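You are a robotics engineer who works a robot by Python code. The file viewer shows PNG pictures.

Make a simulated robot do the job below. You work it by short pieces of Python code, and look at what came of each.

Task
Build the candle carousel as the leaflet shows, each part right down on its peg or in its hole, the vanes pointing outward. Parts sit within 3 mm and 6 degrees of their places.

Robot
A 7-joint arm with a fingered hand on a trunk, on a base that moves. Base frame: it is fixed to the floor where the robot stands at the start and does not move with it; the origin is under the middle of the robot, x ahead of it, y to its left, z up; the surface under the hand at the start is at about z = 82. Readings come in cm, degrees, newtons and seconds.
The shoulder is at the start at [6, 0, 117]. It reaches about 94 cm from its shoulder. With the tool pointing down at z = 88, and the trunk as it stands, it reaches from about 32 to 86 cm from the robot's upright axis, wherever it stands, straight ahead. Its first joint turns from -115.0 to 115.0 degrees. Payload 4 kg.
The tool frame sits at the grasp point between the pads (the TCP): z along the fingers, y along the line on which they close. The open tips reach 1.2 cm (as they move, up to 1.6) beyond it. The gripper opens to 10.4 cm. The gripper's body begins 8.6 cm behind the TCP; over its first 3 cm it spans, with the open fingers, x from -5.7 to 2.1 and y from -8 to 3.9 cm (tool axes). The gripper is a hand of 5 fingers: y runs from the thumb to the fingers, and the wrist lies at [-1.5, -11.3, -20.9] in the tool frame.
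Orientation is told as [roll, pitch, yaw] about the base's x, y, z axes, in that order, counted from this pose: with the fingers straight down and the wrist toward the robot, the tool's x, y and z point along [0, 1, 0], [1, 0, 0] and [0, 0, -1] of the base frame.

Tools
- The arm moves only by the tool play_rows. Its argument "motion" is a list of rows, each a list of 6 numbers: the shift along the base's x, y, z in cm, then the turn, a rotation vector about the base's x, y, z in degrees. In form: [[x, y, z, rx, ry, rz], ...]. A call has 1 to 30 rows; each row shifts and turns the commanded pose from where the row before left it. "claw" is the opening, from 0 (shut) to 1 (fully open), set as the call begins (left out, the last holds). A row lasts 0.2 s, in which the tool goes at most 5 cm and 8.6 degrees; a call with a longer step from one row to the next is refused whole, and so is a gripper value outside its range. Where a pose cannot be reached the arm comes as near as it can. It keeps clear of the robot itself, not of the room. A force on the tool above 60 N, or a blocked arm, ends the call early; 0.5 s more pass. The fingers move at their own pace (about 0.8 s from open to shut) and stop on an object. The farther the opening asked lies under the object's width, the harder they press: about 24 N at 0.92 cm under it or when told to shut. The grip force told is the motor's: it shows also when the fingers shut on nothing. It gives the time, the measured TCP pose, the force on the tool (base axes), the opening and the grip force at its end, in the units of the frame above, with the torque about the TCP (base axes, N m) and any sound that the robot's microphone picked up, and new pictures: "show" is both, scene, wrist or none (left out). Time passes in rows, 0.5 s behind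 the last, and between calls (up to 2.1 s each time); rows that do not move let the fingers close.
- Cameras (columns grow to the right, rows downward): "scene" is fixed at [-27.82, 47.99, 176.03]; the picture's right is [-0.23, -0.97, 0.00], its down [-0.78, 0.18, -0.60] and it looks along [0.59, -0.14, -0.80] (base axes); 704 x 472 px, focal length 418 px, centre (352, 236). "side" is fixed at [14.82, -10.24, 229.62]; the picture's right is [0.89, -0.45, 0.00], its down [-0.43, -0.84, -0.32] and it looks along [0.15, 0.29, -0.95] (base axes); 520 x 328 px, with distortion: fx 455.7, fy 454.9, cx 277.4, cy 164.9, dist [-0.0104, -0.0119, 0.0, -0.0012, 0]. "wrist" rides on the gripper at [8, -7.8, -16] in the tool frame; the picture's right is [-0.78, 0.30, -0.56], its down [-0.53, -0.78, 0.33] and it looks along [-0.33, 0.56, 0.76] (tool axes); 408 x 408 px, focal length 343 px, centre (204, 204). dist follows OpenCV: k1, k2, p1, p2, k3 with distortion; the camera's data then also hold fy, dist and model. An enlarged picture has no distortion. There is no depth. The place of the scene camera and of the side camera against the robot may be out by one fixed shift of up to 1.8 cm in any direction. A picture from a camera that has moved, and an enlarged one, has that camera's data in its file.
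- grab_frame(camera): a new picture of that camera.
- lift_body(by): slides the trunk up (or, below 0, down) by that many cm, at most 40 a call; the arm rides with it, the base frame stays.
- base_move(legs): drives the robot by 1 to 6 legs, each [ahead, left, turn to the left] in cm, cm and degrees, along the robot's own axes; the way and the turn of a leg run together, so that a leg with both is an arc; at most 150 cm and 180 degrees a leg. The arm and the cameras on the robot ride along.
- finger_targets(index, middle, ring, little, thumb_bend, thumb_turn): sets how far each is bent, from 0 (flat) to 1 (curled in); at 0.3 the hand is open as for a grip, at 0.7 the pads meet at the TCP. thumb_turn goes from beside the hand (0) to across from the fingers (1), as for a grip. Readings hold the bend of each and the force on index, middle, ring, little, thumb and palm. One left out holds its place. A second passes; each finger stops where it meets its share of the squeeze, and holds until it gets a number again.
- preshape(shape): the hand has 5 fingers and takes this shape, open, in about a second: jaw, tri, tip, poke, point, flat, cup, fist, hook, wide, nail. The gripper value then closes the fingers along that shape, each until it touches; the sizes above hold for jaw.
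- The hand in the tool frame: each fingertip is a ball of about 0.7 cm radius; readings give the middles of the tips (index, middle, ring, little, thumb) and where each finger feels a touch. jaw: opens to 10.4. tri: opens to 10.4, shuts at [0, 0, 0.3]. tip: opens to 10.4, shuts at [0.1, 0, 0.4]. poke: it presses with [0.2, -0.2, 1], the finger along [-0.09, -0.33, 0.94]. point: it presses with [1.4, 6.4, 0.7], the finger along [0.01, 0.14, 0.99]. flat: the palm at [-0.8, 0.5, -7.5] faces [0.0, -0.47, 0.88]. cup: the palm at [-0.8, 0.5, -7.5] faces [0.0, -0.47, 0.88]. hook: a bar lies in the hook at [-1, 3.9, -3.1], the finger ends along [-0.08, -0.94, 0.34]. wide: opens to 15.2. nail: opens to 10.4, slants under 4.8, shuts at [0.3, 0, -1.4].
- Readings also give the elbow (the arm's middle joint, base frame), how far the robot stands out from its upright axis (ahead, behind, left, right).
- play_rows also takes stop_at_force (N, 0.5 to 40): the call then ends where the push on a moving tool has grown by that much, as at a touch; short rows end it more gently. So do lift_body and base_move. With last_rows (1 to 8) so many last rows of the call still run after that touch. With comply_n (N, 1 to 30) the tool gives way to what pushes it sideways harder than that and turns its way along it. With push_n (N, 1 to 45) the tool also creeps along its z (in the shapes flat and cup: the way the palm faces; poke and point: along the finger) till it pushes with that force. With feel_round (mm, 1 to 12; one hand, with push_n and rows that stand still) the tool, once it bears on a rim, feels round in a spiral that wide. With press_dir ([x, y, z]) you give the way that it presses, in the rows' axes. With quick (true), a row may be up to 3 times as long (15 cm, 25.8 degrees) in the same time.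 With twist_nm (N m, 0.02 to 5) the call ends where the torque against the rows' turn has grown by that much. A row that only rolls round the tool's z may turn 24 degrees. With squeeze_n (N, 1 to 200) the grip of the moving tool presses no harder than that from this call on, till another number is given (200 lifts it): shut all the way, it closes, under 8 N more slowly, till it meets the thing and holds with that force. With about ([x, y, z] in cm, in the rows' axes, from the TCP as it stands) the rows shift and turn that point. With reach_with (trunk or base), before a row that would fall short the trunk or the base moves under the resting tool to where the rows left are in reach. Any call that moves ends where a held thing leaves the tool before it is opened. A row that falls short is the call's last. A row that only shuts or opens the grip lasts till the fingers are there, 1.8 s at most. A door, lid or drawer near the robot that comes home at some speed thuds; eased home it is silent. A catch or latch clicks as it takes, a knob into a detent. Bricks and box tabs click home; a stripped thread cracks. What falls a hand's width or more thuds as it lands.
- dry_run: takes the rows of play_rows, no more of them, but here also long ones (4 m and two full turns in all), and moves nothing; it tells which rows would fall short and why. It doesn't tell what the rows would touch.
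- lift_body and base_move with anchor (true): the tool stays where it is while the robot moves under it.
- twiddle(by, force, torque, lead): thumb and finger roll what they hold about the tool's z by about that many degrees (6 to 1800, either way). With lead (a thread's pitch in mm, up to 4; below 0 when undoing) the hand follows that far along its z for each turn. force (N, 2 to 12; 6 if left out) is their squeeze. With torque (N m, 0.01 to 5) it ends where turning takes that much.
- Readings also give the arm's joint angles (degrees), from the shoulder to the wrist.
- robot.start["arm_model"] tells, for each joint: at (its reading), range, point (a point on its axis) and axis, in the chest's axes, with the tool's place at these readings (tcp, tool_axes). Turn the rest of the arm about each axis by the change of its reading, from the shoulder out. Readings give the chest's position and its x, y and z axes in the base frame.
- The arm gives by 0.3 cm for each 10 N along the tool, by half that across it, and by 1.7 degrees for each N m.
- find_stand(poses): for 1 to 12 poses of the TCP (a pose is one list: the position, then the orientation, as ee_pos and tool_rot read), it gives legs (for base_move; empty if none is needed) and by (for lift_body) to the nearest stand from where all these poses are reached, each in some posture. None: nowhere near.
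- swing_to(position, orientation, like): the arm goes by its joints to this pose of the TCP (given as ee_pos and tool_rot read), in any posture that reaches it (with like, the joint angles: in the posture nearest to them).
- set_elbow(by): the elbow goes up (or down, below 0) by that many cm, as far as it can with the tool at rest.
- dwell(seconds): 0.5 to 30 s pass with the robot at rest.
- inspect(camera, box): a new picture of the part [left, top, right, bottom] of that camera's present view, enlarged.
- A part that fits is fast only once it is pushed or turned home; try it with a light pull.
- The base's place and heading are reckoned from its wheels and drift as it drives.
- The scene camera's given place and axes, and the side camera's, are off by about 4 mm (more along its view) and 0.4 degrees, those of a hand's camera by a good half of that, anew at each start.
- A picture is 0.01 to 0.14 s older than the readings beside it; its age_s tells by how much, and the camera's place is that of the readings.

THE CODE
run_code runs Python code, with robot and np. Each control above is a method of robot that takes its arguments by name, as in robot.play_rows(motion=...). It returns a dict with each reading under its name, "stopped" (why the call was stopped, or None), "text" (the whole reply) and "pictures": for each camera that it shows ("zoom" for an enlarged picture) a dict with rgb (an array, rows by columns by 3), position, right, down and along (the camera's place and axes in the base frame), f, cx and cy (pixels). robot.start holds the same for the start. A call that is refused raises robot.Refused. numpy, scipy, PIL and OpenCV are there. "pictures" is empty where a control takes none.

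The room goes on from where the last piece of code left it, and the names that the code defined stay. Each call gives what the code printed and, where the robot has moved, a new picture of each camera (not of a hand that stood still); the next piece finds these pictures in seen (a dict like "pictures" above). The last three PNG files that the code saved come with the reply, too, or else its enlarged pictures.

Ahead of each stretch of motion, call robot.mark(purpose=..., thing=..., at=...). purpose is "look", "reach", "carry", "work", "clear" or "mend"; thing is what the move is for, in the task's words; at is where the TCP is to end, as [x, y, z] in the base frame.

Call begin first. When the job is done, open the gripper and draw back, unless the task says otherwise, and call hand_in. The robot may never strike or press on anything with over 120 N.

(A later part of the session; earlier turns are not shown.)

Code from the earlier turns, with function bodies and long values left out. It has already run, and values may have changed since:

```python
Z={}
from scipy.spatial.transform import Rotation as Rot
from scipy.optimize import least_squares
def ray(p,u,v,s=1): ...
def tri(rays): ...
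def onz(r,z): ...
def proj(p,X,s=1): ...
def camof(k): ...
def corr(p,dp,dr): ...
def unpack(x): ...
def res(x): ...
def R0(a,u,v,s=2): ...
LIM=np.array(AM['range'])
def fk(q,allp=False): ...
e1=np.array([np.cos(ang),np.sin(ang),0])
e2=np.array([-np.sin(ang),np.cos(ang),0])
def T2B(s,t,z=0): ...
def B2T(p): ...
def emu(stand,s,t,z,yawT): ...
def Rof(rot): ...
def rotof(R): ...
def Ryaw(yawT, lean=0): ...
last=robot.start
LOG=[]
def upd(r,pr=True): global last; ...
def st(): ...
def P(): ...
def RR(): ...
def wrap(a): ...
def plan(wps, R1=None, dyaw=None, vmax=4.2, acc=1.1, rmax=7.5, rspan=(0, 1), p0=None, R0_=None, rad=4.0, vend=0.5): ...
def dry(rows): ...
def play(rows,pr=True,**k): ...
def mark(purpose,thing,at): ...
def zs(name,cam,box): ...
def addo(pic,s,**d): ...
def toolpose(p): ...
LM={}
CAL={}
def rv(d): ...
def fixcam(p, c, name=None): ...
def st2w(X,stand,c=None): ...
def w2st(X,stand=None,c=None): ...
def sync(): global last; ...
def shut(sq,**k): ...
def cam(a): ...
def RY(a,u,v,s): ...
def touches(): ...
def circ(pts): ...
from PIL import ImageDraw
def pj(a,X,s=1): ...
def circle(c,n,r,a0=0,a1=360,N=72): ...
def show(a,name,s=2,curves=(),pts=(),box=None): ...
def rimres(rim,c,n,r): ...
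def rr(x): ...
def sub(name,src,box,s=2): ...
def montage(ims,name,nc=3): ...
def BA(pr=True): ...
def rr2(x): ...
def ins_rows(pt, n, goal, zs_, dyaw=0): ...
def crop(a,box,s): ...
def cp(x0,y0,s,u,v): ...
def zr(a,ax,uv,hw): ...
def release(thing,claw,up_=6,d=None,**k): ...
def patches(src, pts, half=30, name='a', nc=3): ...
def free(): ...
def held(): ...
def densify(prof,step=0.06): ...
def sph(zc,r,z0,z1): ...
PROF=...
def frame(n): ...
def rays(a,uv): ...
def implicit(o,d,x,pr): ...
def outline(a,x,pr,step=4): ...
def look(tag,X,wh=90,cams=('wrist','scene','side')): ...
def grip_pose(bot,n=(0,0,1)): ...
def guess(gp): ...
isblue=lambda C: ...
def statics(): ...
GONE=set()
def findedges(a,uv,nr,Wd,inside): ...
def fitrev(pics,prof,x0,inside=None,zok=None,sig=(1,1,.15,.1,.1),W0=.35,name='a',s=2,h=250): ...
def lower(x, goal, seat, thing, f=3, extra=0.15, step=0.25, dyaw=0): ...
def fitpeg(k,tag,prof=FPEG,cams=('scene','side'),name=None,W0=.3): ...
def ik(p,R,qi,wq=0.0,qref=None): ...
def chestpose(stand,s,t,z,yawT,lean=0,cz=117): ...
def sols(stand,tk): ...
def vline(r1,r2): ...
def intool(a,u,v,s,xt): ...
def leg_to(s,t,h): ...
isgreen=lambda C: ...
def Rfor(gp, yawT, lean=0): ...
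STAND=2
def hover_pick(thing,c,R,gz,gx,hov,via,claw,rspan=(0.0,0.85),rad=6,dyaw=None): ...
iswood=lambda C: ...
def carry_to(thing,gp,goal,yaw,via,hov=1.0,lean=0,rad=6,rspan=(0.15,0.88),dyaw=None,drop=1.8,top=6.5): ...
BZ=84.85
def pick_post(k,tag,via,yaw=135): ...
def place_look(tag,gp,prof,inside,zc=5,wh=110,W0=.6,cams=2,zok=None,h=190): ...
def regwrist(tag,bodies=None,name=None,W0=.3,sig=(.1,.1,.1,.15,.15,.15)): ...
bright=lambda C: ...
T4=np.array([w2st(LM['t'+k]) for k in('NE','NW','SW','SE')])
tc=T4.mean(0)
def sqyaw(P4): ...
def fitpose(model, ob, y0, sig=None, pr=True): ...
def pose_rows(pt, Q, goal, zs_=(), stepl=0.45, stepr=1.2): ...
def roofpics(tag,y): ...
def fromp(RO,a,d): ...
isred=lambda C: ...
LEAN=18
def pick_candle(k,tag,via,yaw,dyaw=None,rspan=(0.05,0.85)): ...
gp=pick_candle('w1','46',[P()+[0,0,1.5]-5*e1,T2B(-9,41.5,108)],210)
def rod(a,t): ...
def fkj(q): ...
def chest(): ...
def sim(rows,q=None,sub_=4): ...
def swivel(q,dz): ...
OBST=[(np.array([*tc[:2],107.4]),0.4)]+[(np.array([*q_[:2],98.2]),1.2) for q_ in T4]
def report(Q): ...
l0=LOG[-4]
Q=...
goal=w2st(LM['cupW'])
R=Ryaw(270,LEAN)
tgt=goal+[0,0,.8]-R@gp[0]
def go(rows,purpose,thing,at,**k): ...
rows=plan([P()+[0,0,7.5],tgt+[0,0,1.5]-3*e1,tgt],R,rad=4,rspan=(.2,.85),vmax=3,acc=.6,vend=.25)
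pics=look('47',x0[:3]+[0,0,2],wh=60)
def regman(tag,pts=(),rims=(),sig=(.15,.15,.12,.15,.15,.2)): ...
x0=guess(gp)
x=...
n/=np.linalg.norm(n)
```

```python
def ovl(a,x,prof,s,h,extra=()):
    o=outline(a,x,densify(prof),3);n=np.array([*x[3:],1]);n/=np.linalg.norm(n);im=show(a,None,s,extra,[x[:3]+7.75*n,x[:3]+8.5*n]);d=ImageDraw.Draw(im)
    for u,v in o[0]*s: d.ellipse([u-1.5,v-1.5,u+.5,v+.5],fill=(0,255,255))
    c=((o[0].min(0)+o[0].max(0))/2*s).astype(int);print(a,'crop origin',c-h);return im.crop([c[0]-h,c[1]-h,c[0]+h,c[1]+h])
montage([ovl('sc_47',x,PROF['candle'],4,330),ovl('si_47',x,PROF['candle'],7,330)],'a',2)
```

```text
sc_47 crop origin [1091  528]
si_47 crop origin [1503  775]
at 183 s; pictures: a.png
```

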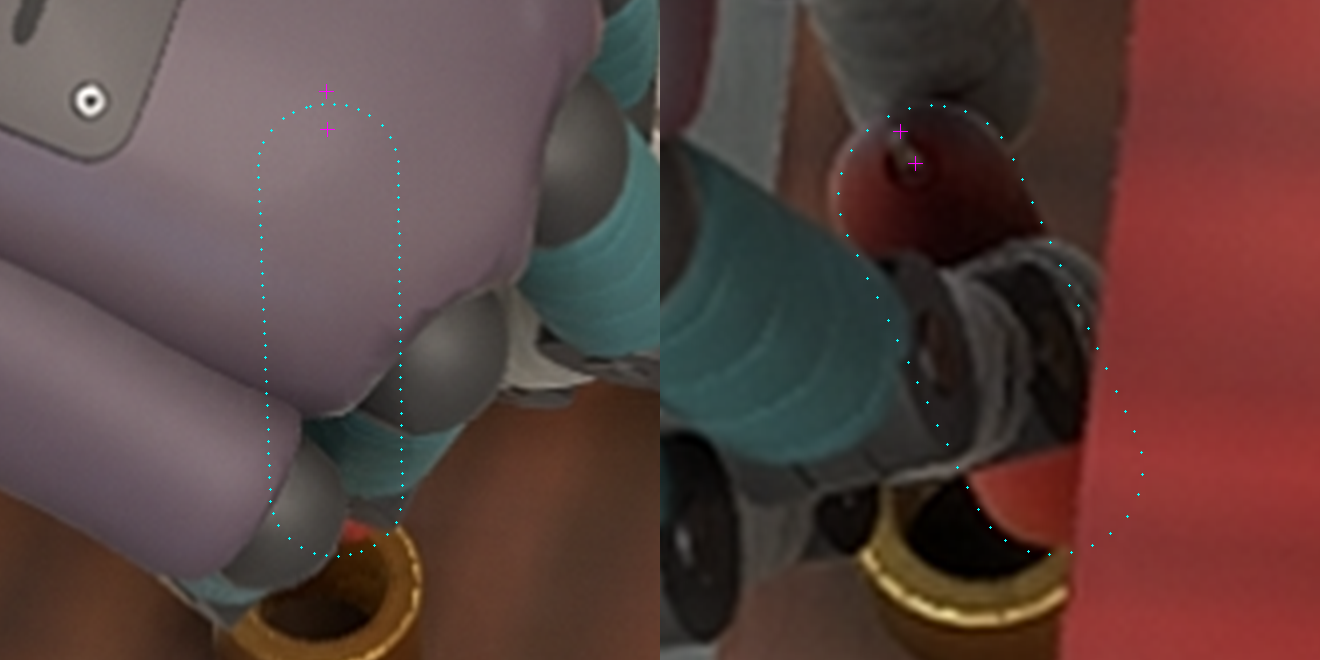

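```python
redish=lambda C:(C[...,0]>C[...,1]*1.5)&(C[...,0]>40)
def fitcandle(x0,wpic,axp,sil=(),L0=7.75,sL=.3,sz=.2,W=.15,name='a'):
    # axp: (picture, distance above the top of the wax, u, v, s); sil: (picture, u, v, s) outline points
    y=np.array([*x0,L0]);prf=lambda L:densify([(0,.685),(L-.7,.685),(L,.2)],.1)
    for it,Wc in enumerate((W*2,W,W)):
        uv,nr,gn,zz=outline(wpic,y[:5],prf(y[5]));pxcm=Z[wpic]['f']/((st2w(y[:3],STAND)-cam(wpic)['position'])@cam(wpic)['along'])
        e,ok=findedges(wpic,uv,nr,max(2,int(Wc*pxcm)),redish);ok&=zz<6.3;o,d=rays(wpic,e[ok]);g=gn[ok]*pxcm;w=np.sqrt(20/max(ok.sum(),20))
        def res(y):
            pr=prf(y[5]);n=np.array([*y[3:5],1]);n/=np.linalg.norm(n);q=(implicit(o,d,y[:5],pr)[0]/g)/.025;r=[w*np.sign(q)*np.sqrt(np.log1p(q*q))]
            for a,u,v,s in sil: r.append(implicit(*rays(a,np.array([[u/s,v/s]])),y[:5],pr)[0]/.04)
            for a,h,u,v,s in axp:
                X=y[:3]+n*(y[5]+h);dep=(st2w(X,STAND)-cam(a)['position'])@cam(a)['along'];r.append((pj(a,X,s)-[u,v])/s*dep/Z[a]['f']/(.02 if a==wpic else .04))
            return np.concatenate(r+[[(y[5]-L0)/sL,(y[2]+y[5]-x0[2]-L0)/sz]])
        sol=least_squares(res,y,x_scale=[1,1,1,.2,.2,1],diff_step=None);y=sol.x
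    print('fit',y[:3],'tilt',np.degrees(y[3:5]),'L',y[5],'sd',np.sqrt(np.diag(np.linalg.inv(sol.jac.T@sol.jac))),'n',ok.sum(),'cost %.1f'%sol.cost,sol.fun[ok.sum():].round(1))
    if name: ovl(wpic,y[:5],[(0,.685),(y[5]-.7,.685),(y[5],.2)],2,280).save(name+'.png')
    return y
y=fitcandle(x,'w47',[('w47',0,597,208,2),('si_47',0,1503+250,775+166,7)],[('sc_47',1091+350,528+541,4),('sc_47',1091+362,528+538,4)]+[('si_47',1503+u,775+v,7) for u,v in[(308,478),(325,515),(360,539),(400,545),(170,185)]])
print(goal,'top by grip',x0[2]+7.75)
```

```text
fit [26.04 37.63 87.03] tilt [-4.5  0.2] L 7.7227803794706675 sd [0.01 0.01 0.03 0.   0.   0.06] n 54 cost 5.9 [-0.9 -0.5  0.5  1.1  0.7  0.4  0.8 -0.6 -0.7 -0.  -0.  -0.1  0.6]
w47 crop origin [174  67]
[25.46 37.93 86.25] top by grip 94.61886153820153
at 183 s; pictures: a.png
```

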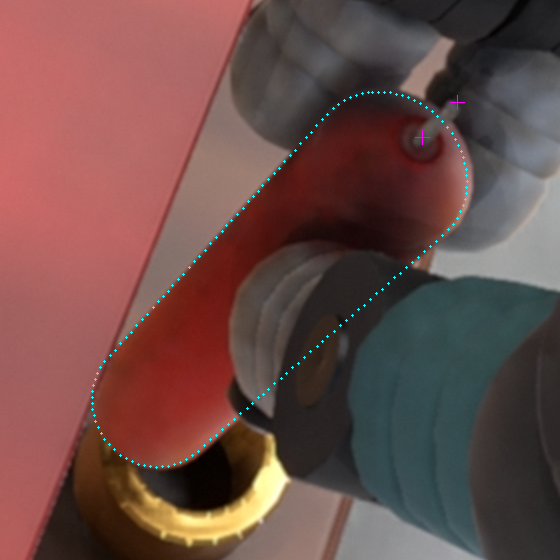

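```python
def truepose(tag):
    # tool pose with the hand camera's registration applied
    n=CAL['pn'].get('w'+tag,np.zeros(6));a='w'+tag;pp,Rt=toolpose(Z[a]);cp_=Z[a]['position'];Rn=rv(n[3:]);return Rn@(pp-cp_)+cp_+n[:3],Rn@Rt
def grip_true(tag,x):
    p,R=truepose(tag);n=np.array([*x[3:5],1]);return R.T@(x[:3]-p),R.T@(n/np.linalg.norm(n))
def guess_true(tag,gp):
    p,R=truepose(tag);n=R@gp[1];return np.array([*(p+R@gp[0]),n[0]/n[2],n[1]/n[2]])
gp=grip_true('47',y)
rows,end=ins_rows(y[:3],[*y[3:5],1],goal+[0,0,.25],[])
mark('carry','candle',end-[0,0,1.7]);play(rows,stop_at_force=3);print(end,sync(),np.array(last['tool_rot']))
pics=look('48',goal+[0,0,2.5],wh=60);zs('w48_f','wrist',[0,0,408,408])['pose_id']='w48'
CAL['pn']['w48']=CAL['pn']['w47'].copy();x0=guess_true('48',gp)
show(pics[0],'a',2,[circle(goal,[0,0,1],1.11)]);montage([ovl('sc_48',x0,PROF['candle'],4,330),ovl('si_48',x0,PROF['candle'],7,330)],'b',2);print(x0,goal)
```

```text
t 183.9 pos [25.3  38.11 93.16] T [ 1.5  45.72 93.16] rot [13.8, -1.9, -121.9] F [0.4, -1.1, -0.1] M [-0.01, 0.03, 0.03] gap 0.31 grip 8.8 ff [4.8, 4.3, 0.1, 0.1, 9.3, 0.1] stop None
   > touch: [[0.64, 0.47, 0.31], [-0.55, 0.45, 0.9], -, -, [0.08, -0.61, 0.43]]
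   > joints allow a turn about the tool's z of: [350.0, -70.0]
[25.52 38.08 92.9 ] [25.37 38.17 93.17] [  13.9    -1.98 -121.85]
sc_48 crop origin [1088  556]
si_48 crop origin [1473  762]
[25.32 38.03 86.75 -0.   -0.  ] [25.46 37.93 86.25]
at 184 s; pictures: scene, wrist, side, a.png, b.png
```

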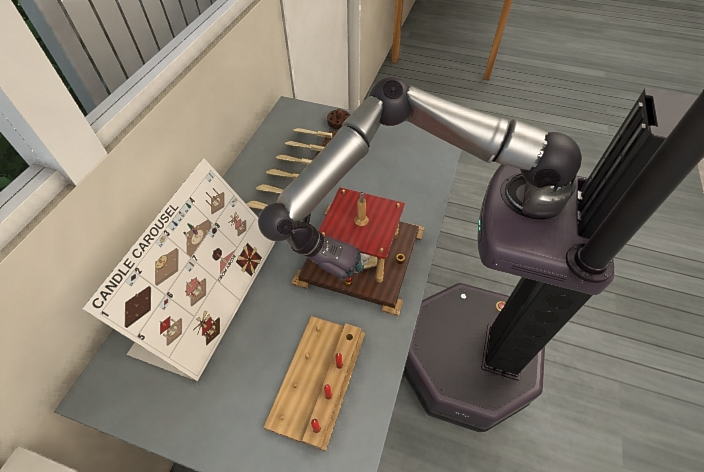

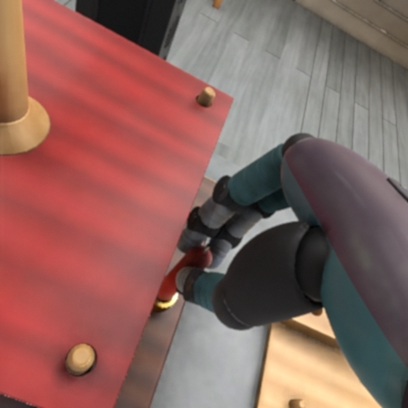

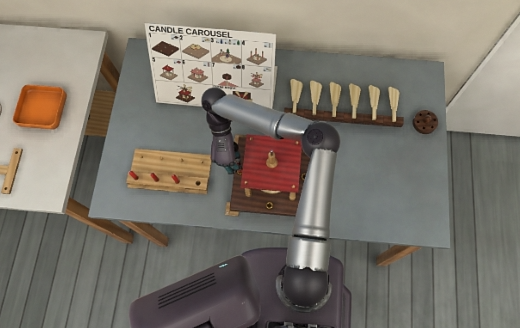

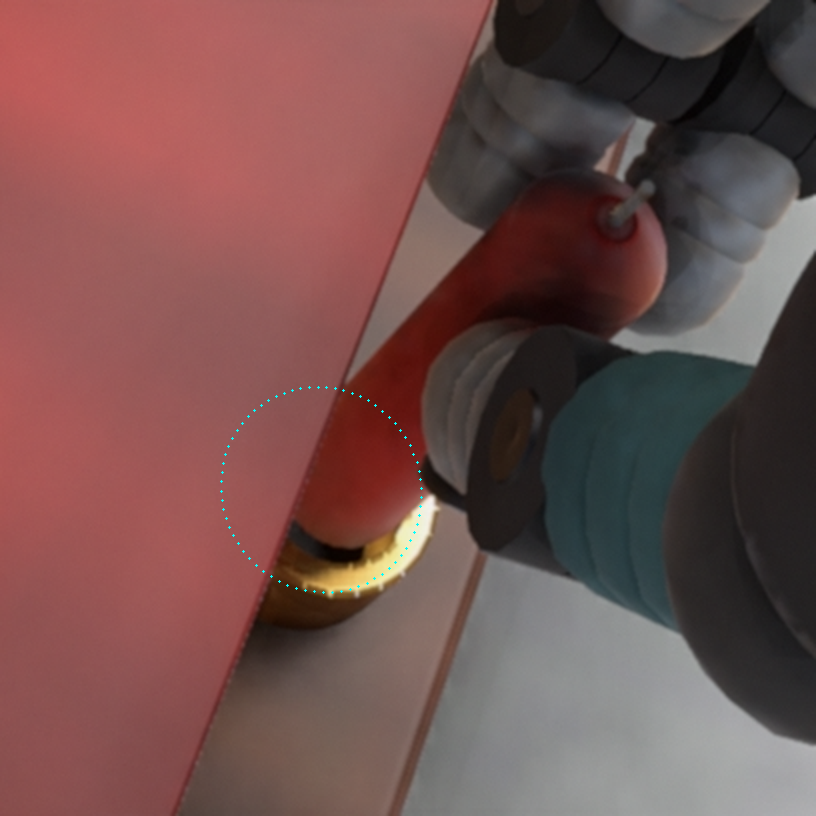

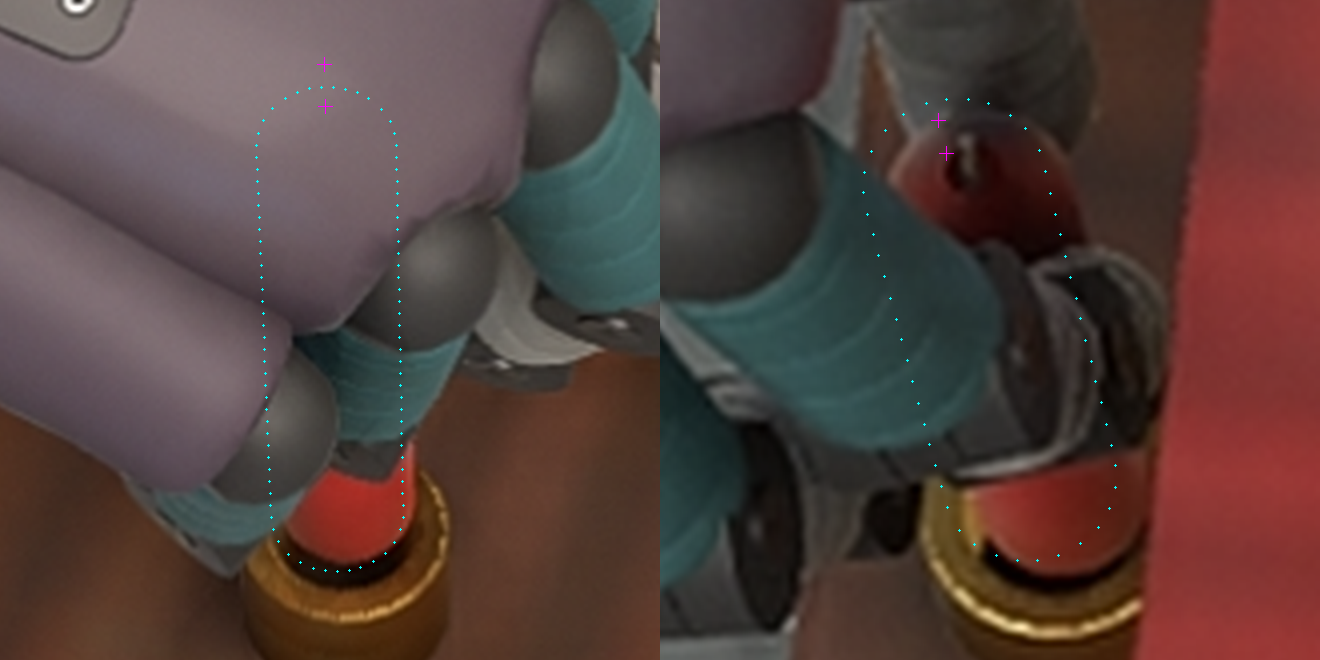

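```python
regman('48',[('w48_f','tNW',(80,359),1),('w48_f','tSW',(208,93),1)],[('w48','cupW',1.11,[(272,577),(300,590),(330,594),(357,593),(385,586),(415,563),(436,520)],2),('w48','cupW',.755,[(310,556),(340,562),(372,555),(395,538)],2)])
x0=guess_true('48',gp);print(x0)
y=fitcandle(x0,'w48',[('w48',0,618,220,2),('si_48',0,1473+307,762+170,7)],[('sc_48',1088+u,556+v,4) for u,v in[(290,515),(315,552),(350,565),(390,548),(415,500)]]+[('si_48',1473+u,762+v,7) for u,v in[(308,500),(335,548),(400,577),(460,550),(487,490)]],L0=7.73,sL=.03,name=None)
print(goal);assert np.linalg.norm(y[:2]-goal[:2])<.2
gp=grip_true('48',y)
lower(y[:5],goal,BZ,'candle',f=3,step=.22,extra=.25)
pics=look('49',goal+[0,0,2.5],wh=60);CAL['pn']['w49']=CAL['pn']['w48'].copy();xs=np.array([*goal[:2],BZ,0,0])
montage([ovl('sc_49',xs,PROF['candle'],3,250),ovl('si_49',xs,PROF['candle'],5,250),ovl('w49',xs,PROF['candle'],1,200)],'b',3)
```

```text
wrist pose [-0.11 -0.18  0.    0.02 -0.09 -0.05] res [ 0.9 -1.5  0.5 -0.8  2.5  0.5 -1.5 -1.6 -0.3  0.4  0.8 -0.2 -0.7 -0.   1.5]
[25.43 37.94 86.63 -0.   -0.  ]
fit [25.49 37.9  86.59] tilt [-0.79  0.18] L 7.731907873762893 sd [0.01 0.01 0.03 0.   0.   0.03] n 39 cost 9.5 [-2.2 -1.4  0.2 -0.4  0.6  0.2 -0.3  0.8  0.6  0.5 -0.5 -0.3 -0.6 -0.2  0.1 -0.2]
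[25.46 37.93 86.25]
t 186.8 pos [25.33 38.18 91.39] T [ 1.49 45.79 91.39] rot [13.3, -2.1, -121.9] F [1.2, 0.3, 0.2] M [-0.01, 0.0, -0.02] gap 0.3 grip 9.0 ff [5.5, 4.8, 0.0, 0.0, 9.2, 0.1] stop stopped in row 11: the force on the tool changed by as much as was asked; the commanded pose now lies on the row's line, as far along as the tool got
   > touch: [[0.63, 0.45, 0.34], [-0.49, 0.5, 0.98], -, -, [0.1, -0.67, 0.4]]
   > joints allow a turn about the tool's z of: [350.0, -70.0]
   > stopped in row 11: the force on the tool changed by as much as was asked; the commanded pose now lies on the row's line, as far along as the tool got
end aimed [25.44 38.18 91.43] got [25.5  38.24 91.48] bottom z about 84.91 seat 84.85
sc_49 crop origin [820 477]
si_49 crop origin [1067  588]
w49 crop origin [ 7 11]
at 187 s; pictures: scene, wrist, side, b.png
```

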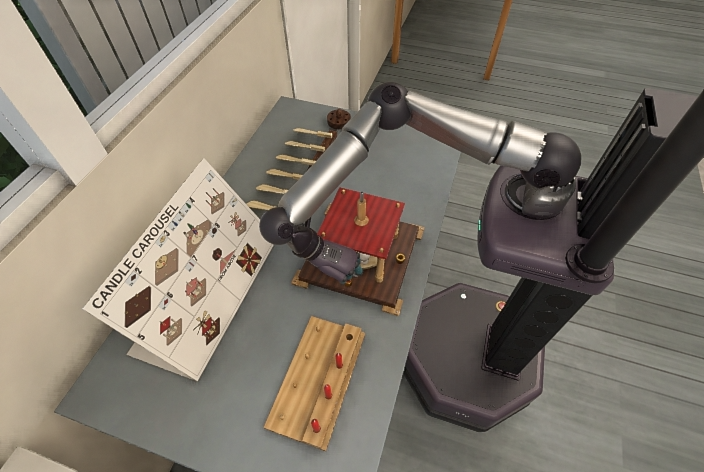

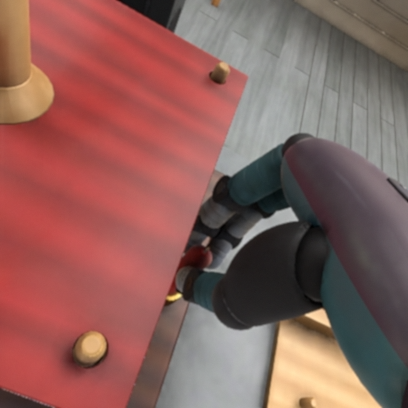

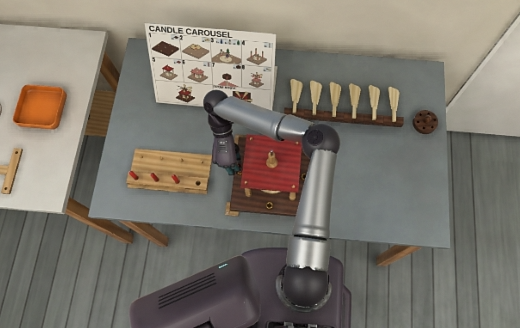

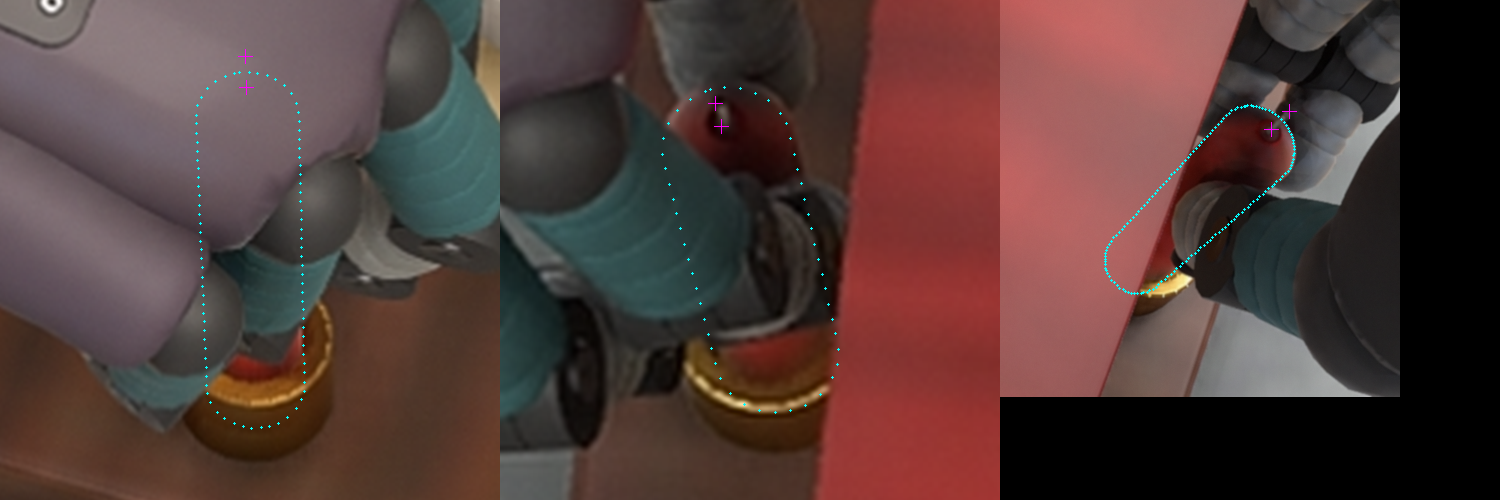

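```python
for k in('scene','side'): Z[k[:2]+'_0']=dict(robot.start['pictures'][k],cam=k,stand=0)
for n,a,b in[('TL',(83,307),(145,24)),('TR',(207,158),(278,39)),('BR',(277,237),(273,112)),('BL',(196,380),(157,101))]: print(n,B2T(tri([RY('sc_0',*a,1),RY('si_0',*b,1)])[0]))
GONE.add('cupW')
release('candle',0.31,d=-3.5*e1+[0,0,3])
LEAN=21
gp=pick_candle('w2','50',[T2B(-12,43,98.5)],186)
```

```text
TL [-31.44  84.71 108.86]
TR [ 10.97  83.85 107.93]
BR [10.48 69.81 82.92]
BL [-31.7   70.59  82.53]
t 189.2 pos [22.43 39.95 94.59] T [-1.91 45.78 94.59] rot [13.3, -2.1, -121.8] F [-0.2, 0.8, 0.0] M [0.0, -0.01, 0.02] gap 3.11 grip 0.0 ff [0.0, 0.0, 0.1, 0.1, 0.0, 0.0] stop None
   > joints allow a turn about the tool's z of: [340.0, -60.0]
t 192.9 pos [ 5.26 44.68 93.65] T [-19.    40.78  93.65] rot [20.7, 0.0, 154.6] F [-0.1, 0.1, -0.2] M [-0.01, 0.01, 0.0] gap 3.21 grip 0.1 ff [0.1, 0.0, 0.0, 0.1, 0.1, 0.1] stop None
   > joints allow a turn about the tool's z of: [190.0, -80.0]
hover [ 5.36 44.64 93.5 ] [ 5.27 44.67 93.58] [ 20.81  -0.02 154.77] [-1.9, 75.4, 64.2, 81.2, -27.7, 44.4, -38.4] [42.08, 24.61, 126.16]
fit [ 5.21 44.72 83.05] tilt [-0.01 -0.  ] sd [0.03 0.03 0.03] [0.22 0.2 ] [('w50', 23)] dil [0.] cost 0.3
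seen off by [-0.01  0.18]
[ 5.35 44.8  89.5 ] [ 5.48 44.85 89.63]
fit [ 5.28 44.9  83.05] tilt [-0.02 -0.02] sd [0.03 0.02 0.03] [0.21 0.2 ] [('w50b', 39)] dil [0.01] cost 1.1
in tool [-0.12  0.21  0.46]
t 196.1 pos [ 5.41 44.74 89.53] T [-18.91  40.91  89.53] rot [20.7, 0.1, 154.3] F [-0.1, 0.7, 0.1] M [-0.01, 0.01, 0.01] gap 0.64 grip 9.1 ff [4.5, 5.4, 0.0, 0.1, 8.5, 0.1] stop None
   > mean force: [-0.15, 0.08, 0.03]
   > touch: [[0.58, 0.35, 0.27], [-0.39, 0.59, 0.85], -, -, [0.05, -0.69, 0.23]]
   > joints allow a turn about the tool's z of: [190.0, -80.0]
[[ 0.97  0.83  0.4 ]
 [-0.71  0.87  0.39]
 [-0.03 -1.21  0.24]]
fit [ 5.26 44.8  83.05] tilt [0.53 0.33] sd [0.12 0.08 0.03] [1.   0.72] [('w50c', 30)] dil [0.02] cost 2.0
at 196 s; pictures: scene, wrist, side, b.png, c.png
```

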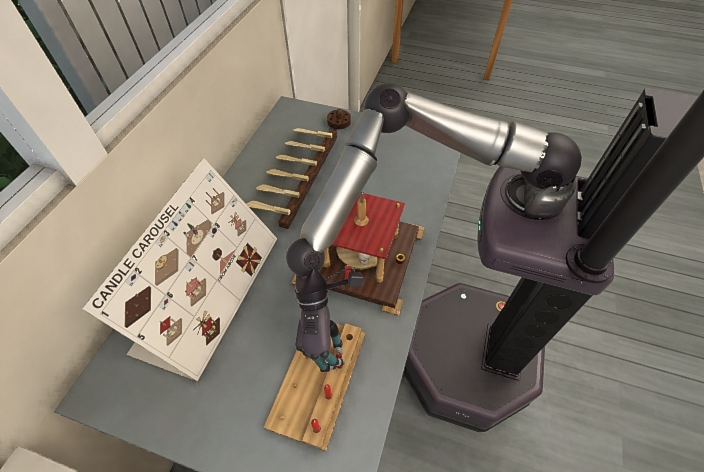

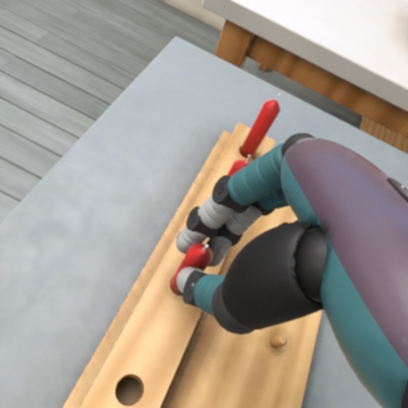

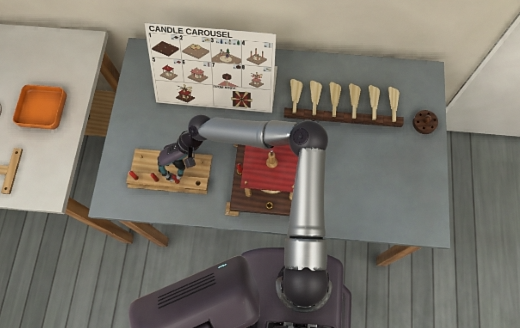

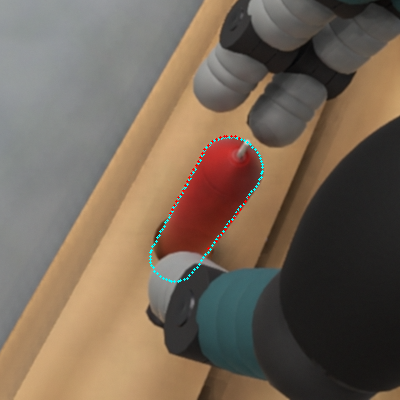

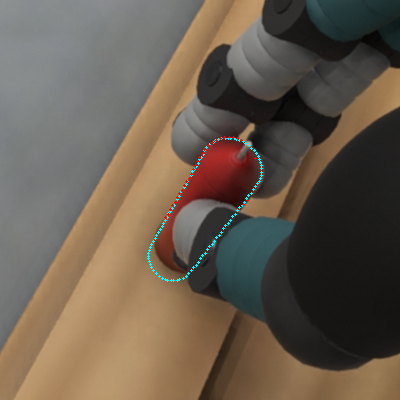

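```python
def preslip(gp,a=4):
    Q=rv([0,a,0]);c=np.array([0,0,.4]);return c+Q@(gp[0]-c),Q@gp[1]
print(gp);gp=preslip(gp);print(gp)
goal=w2st(LM['cupN']);R=Rfor(gp,180,LEAN);tgt=goal+[0,0,.8]-R@gp[0];sync()
rows=plan([P()+[0,0,8.5],T2B(-4,59.5,97),tgt+[0,0,1.5]+3*e2,tgt],R,rad=4.5,rspan=(.2,.7),vmax=3.2,acc=.6,vend=.25)
go(rows,'carry','candle',tgt-[0,0,2.3])
def candle_views(tag,gp,goal):
    x0=guess(gp);pics=look(tag,goal+[0,0,3],wh=60);zs('w'+tag+'_f','wrist',[0,0,408,408])['pose_id']='w'+tag
    a=show(pics[0],None,2,[circle(goal,[0,0,1],1.11,N=24)]);b=show('w'+tag+'_f',None,2,pts=list(T4));montage([a,b],'a',2)
    montage([ovl(pics[1],x0,PROF['candle'],3,250),ovl(pics[2],x0,PROF['candle'],5,250)],'b',2);print(x0,goal);return x0
x0=candle_views('51',gp,goal)
```

```text
(array([-2.15,  0.17,  6.19]), array([ 0.34, -0.01, -0.94]))
(array([-1.74,  0.17,  6.33]), array([ 0.28, -0.01, -0.96]))
end [ 35.  76.  66.  77. -28.  64. -65.] elbow [ 43.  37. 125.] least limit margin [ 77.  76.  80.  62. 135.  47. 106.] max step 4.0 arm clearance 5.1
t 201.1 pos [40.41 41.36 93.69] T [12.65 56.42 93.69] rot [16.5, 0.5, 148.3] F [0.1, 0.2, 0.0] M [0.02, 0.03, 0.0] gap 0.63 grip 9.2 ff [6.1, 4.1, 0.0, 0.0, 8.6, 0.0] stop None
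   > touch: [[0.59, 0.53, 0.38], [-0.45, 0.5, 0.62], -, -, [0.06, -0.73, 0.29]]
   > joints allow a turn about the tool's z of: [240.0, -70.0]
now [40.41 41.3  93.66] [ 16.63   0.26 148.4 ] [34.8, 76.5, 65.6, 77.3, -27.7, 64.9, -65.0]
sc_51 crop origin [820 406]
si_51 crop origin [1056  542]
[40.22 41.25 87.1   0.01  0.01] [40.32 41.46 86.26]
at 201 s; pictures: scene, wrist, side, a.png, b.png
```

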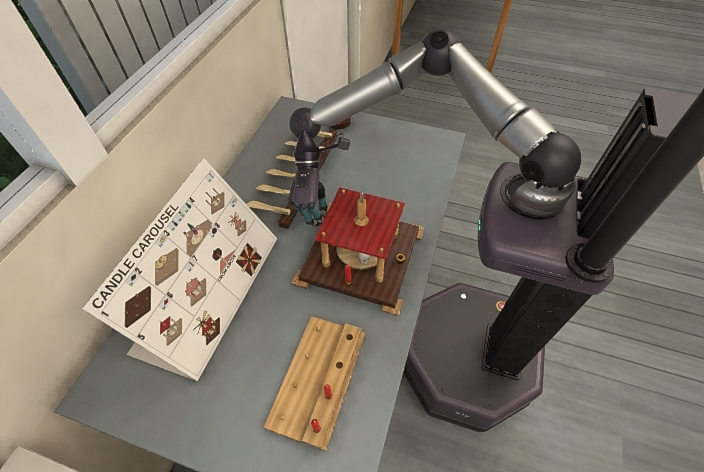

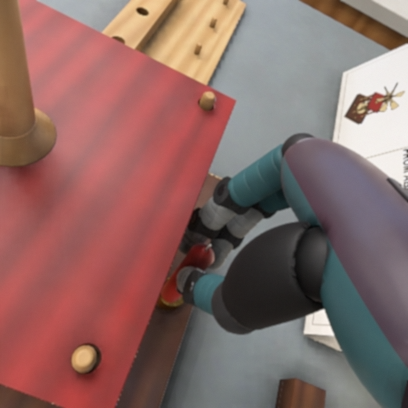

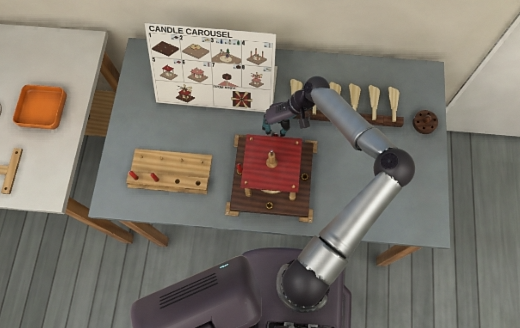

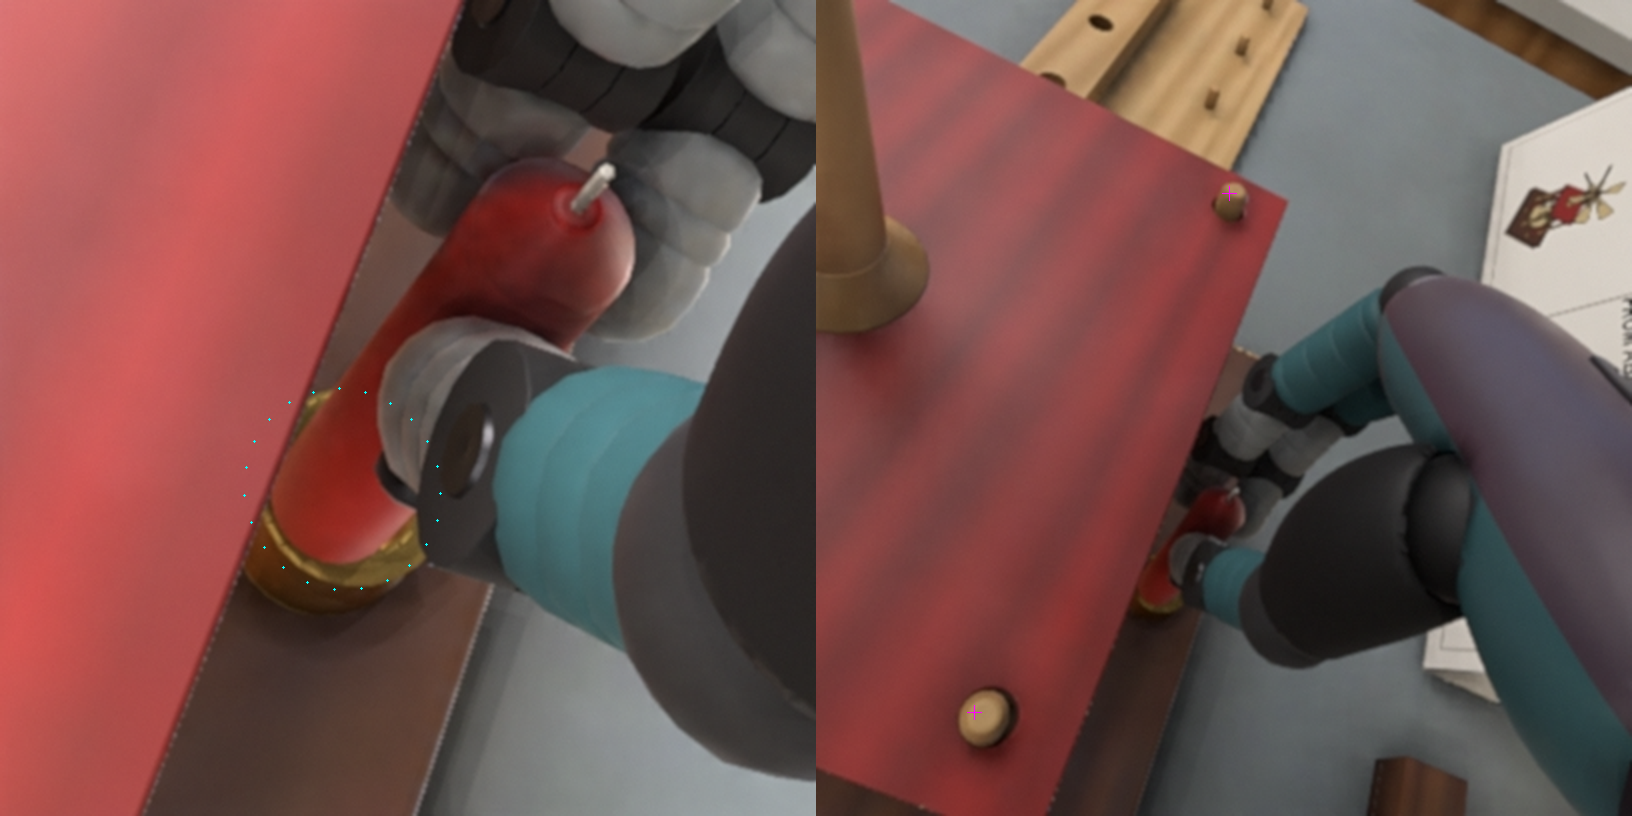

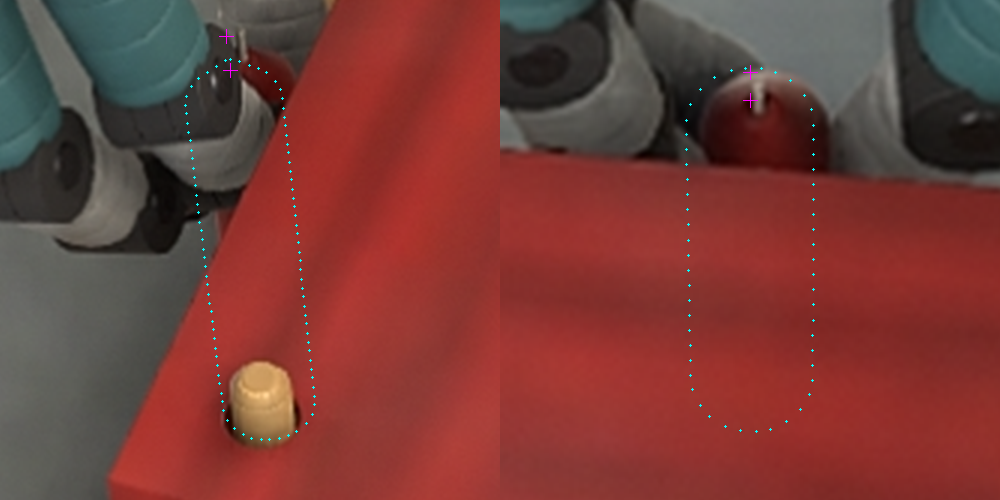

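```python
regman('51',[('w51_f','tNE',(164,717),2),('w51_f','tNW',(417,193),2)],[('w51','cupN',1.11,[(264,520),(280,552),(305,575),(340,586),(375,583),(410,567),(425,556),(325,391),(305,405)],2)])
x0=guess_true('51',gp);print(x0)
y=fitcandle(x0,'w51',[('w51',0,577,209,2),('si_51',0,1056+259,542+108,5),('sc_51',.75,820+241,406+31,3)],L0=7.73,sL=.03,name=None)
ovl('w51',y[:5],PROF['candle'],2,280,[circle(goal,[0,0,1],1.11,N=36),circle(goal,[0,0,1],.755,N=24)]).save('a.png');print(goal)
```

```text
wrist pose [-0.01 -0.09  0.05 -0.09 -0.05 -0.04] res [ 0.4 -1.1 -0.   0.7 -1.1  0.2  1.  -0.1 -1.5 -1.8 -0.7 -0.2 -3.1]
[40.23 41.12 87.15  0.    0.01]
fit [40.65 40.91 87.27] tilt [-2.71  1.97] L 7.729802185052451 sd [0.02 0.02 0.05 0.   0.   0.03] n 57 cost 9.2 [-1.1  0.3 -0.  -0.9 -2.4 -0.5 -0.   0.6]
w51 crop origin [167  85]
[40.32 41.46 86.26]
at 201 s; pictures: a.png
```

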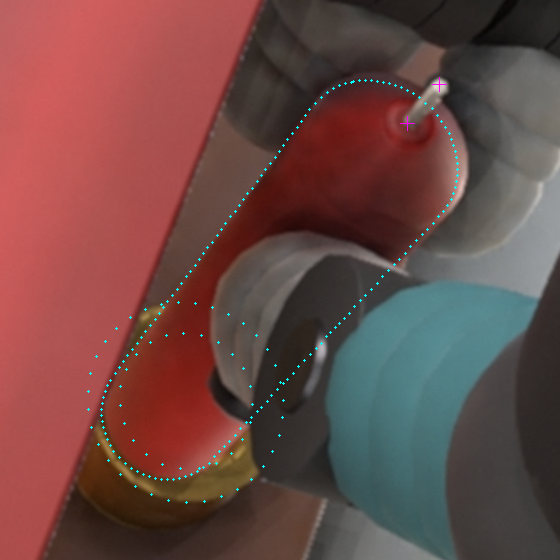

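```python
PROF['candle']=[(0,.685),(7.2,.685),(7.73,.2)]
gp=grip_true('51',y)
rows,end=ins_rows(y[:3],[*y[3:5],1],goal+[0,0,.25],[])
mark('carry','candle',end-[0,0,1.7]);play(rows,stop_at_force=3);print(end,sync(),np.array(last['tool_rot']))
x0=candle_views('52',gp,goal)
```

```text
t 202.0 pos [40.32 41.85 92.91] T [12.31 56.79 92.91] rot [16.2, -2.9, 148.2] F [-0.5, 0.5, -0.4] M [-0.01, 0.0, -0.01] gap 0.6 grip 9.4 ff [6.1, 4.1, 0.0, 0.0, 8.5, 0.0] stop None
   > touch: [[0.55, 0.48, 0.29], [-0.47, 0.49, 0.65], -, -, [0.16, -0.66, 0.32]]
   > joints allow a turn about the tool's z of: [240.0, -80.0]
[40.38 41.63 92.91] [40.41 41.82 92.75] [ 16.19  -3.03 148.32]
sc_52 crop origin [788 440]
si_52 crop origin [1044  524]
[40.35 41.79 86.31 -0.   -0.  ] [40.32 41.46 86.26]
at 202 s; pictures: scene, wrist, side, a.png, b.png
```

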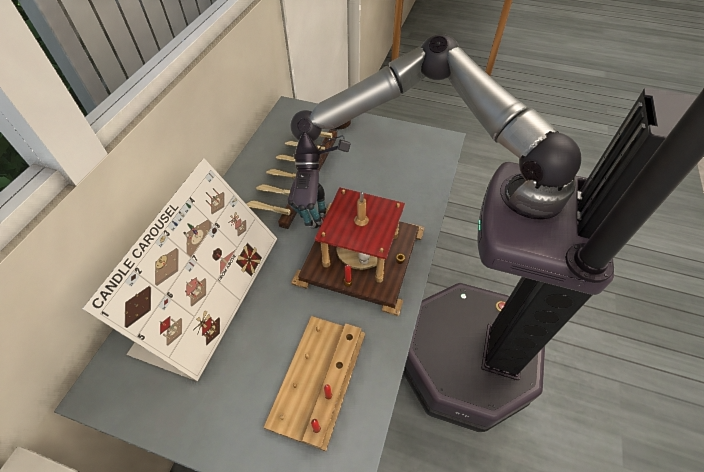

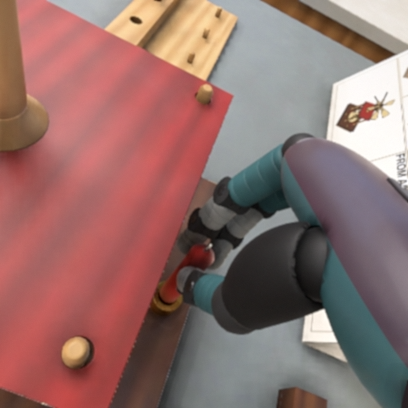

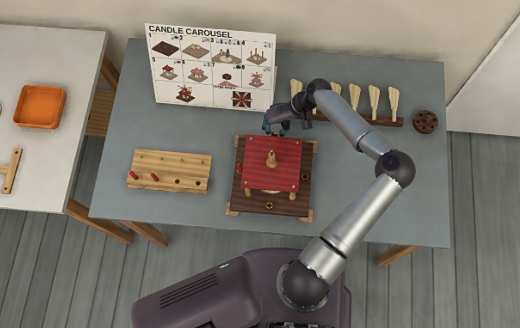

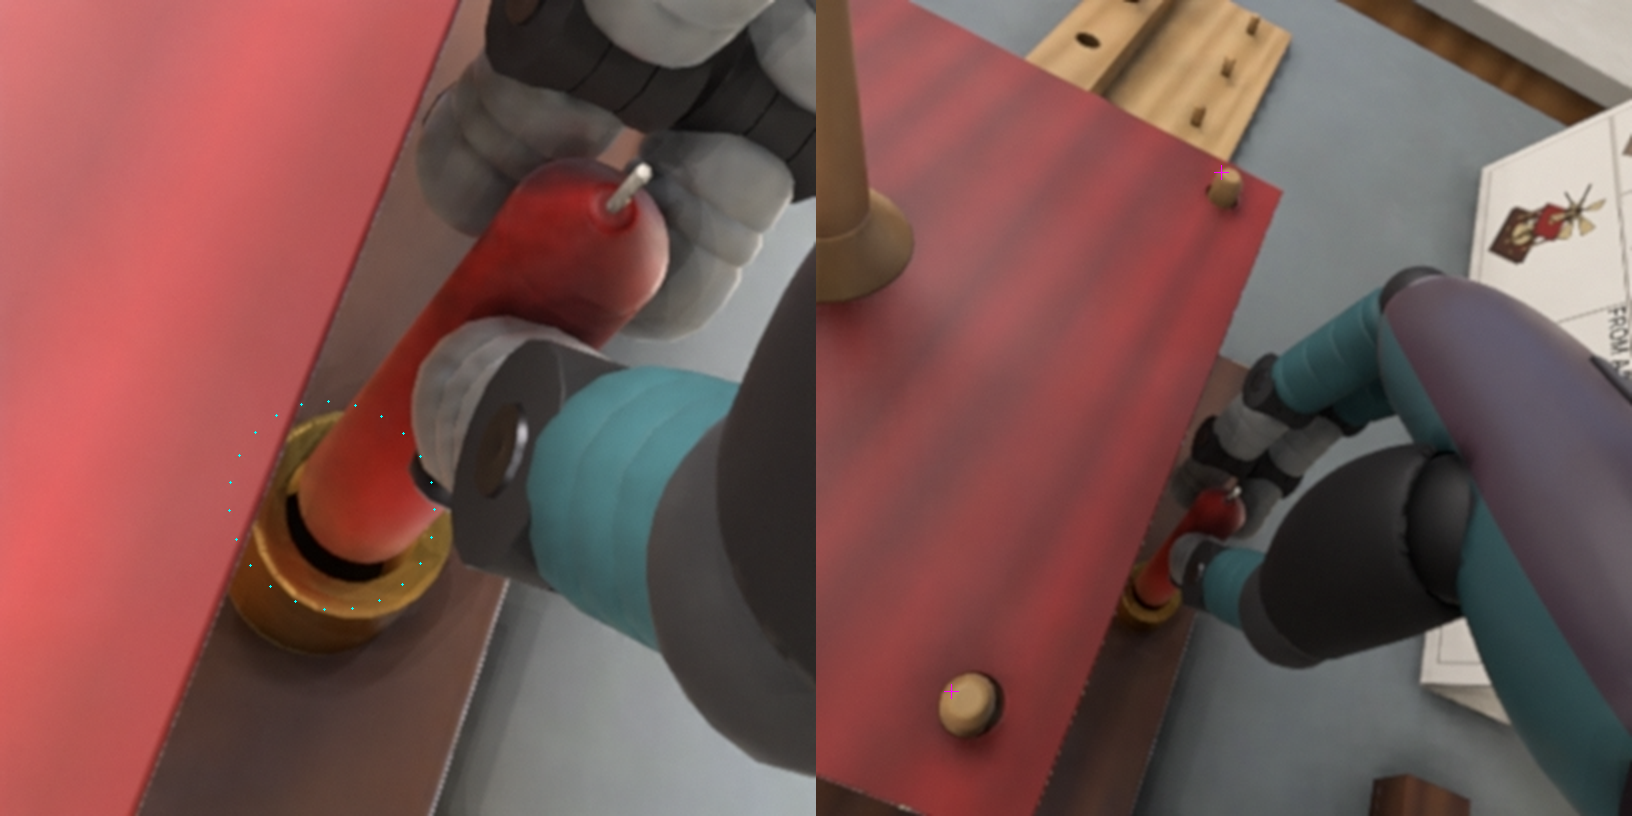

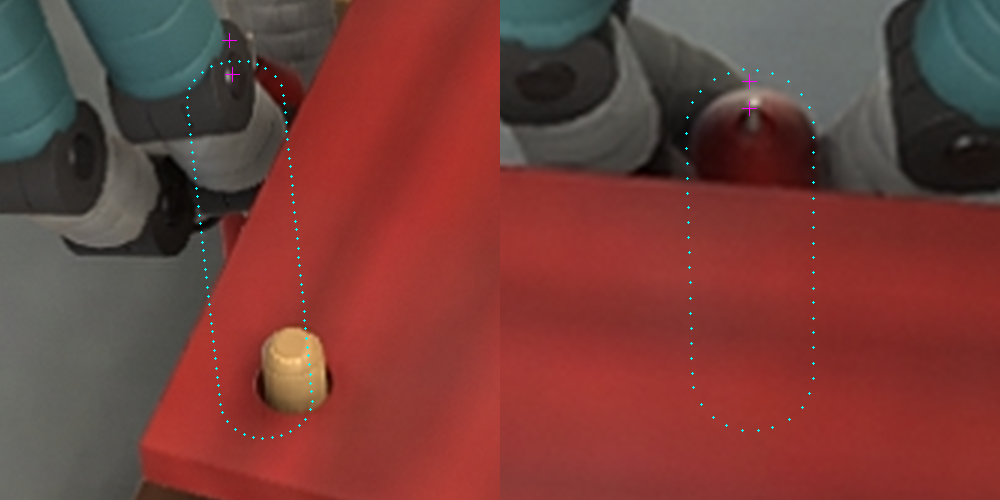

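```python
regman('52',[('w52_f','tNE',(146,704),2),('w52_f','tNW',(412,179),2)],[('w52','cupN',1.11,[(253,525),(270,572),(305,603),(350,617),(400,607),(435,578),(452,530),(340,412),(295,428)],2)])
x0=guess_true('52',gp);print(x0)
y=fitcandle(x0,'w52',[('w52',0,612,210,2),('si_52',0,1044+252,524+128,5),('sc_52',.75,788+251,440+35,3)],L0=7.73,sL=.03,name=None)
print(goal);assert np.linalg.norm(y[:2]-goal[:2])<.2
gp=grip_true('52',y)
lower(y[:5],goal,BZ,'candle',f=3,step=.22,extra=.25)
pics=look('53',goal+[0,0,2.5],wh=60);CAL['pn']['w53']=CAL['pn']['w52'].copy();xs=np.array([*goal[:2],BZ,0,0])
montage([ovl('sc_53',xs,PROF['candle'],2,200),ovl('si_53',xs,PROF['candle'],4,200),ovl('w53',xs,PROF['candle'],1,200)],'b',3)
```

```text
wrist pose [-0.1  -0.16  0.11 -0.13 -0.02 -0.  ] res [ 0.9 -1.4  0.2 -0.3 -0.9 -0.  -0.5 -0.5 -0.6 -0.3 -1.  -0.7 -1. ]
[40.26 41.58 86.4  -0.   -0.  ]
fit [40.24 41.51 86.47] tilt [0.24 0.24] L 7.728525526907183 sd [0.02 0.02 0.05 0.   0.   0.03] n 57 cost 7.4 [-1.1 -0.1  0.7 -1.2 -2.  -0.1 -0.   0.4]
[40.32 41.46 86.26]
t 204.9 pos [40.34 41.59 91.3 ] T [12.47 56.58 91.3 ] rot [16.1, -2.9, 148.2] F [0.1, 0.6, 2.0] M [-0.02, -0.03, 0.01] gap 0.56 grip 9.2 ff [6.3, 3.9, 0.0, 0.1, 8.3, 0.1] stop stopped in row 11: the force on the tool changed by as much as was asked; the commanded pose now lies on the row's line, as far along as the tool got
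   > touch: [[0.6, 0.33, 0.31], [-0.49, 0.44, 0.61], -, -, [0.02, -0.68, 0.3]]
   > joints allow a turn about the tool's z of: [250.0, -100.0]
   > stopped in row 11: the force on the tool changed by as much as was asked; the commanded pose now lies on the row's line, as far along as the tool got
end aimed [40.46 41.75 91.13] got [40.5  41.62 91.32] bottom z about 85.04 seat 84.85
sc_53 crop origin [511 286]
si_53 crop origin [845 479]
w53 crop origin [20  5]
at 205 s; pictures: scene, wrist, side, b.png
```

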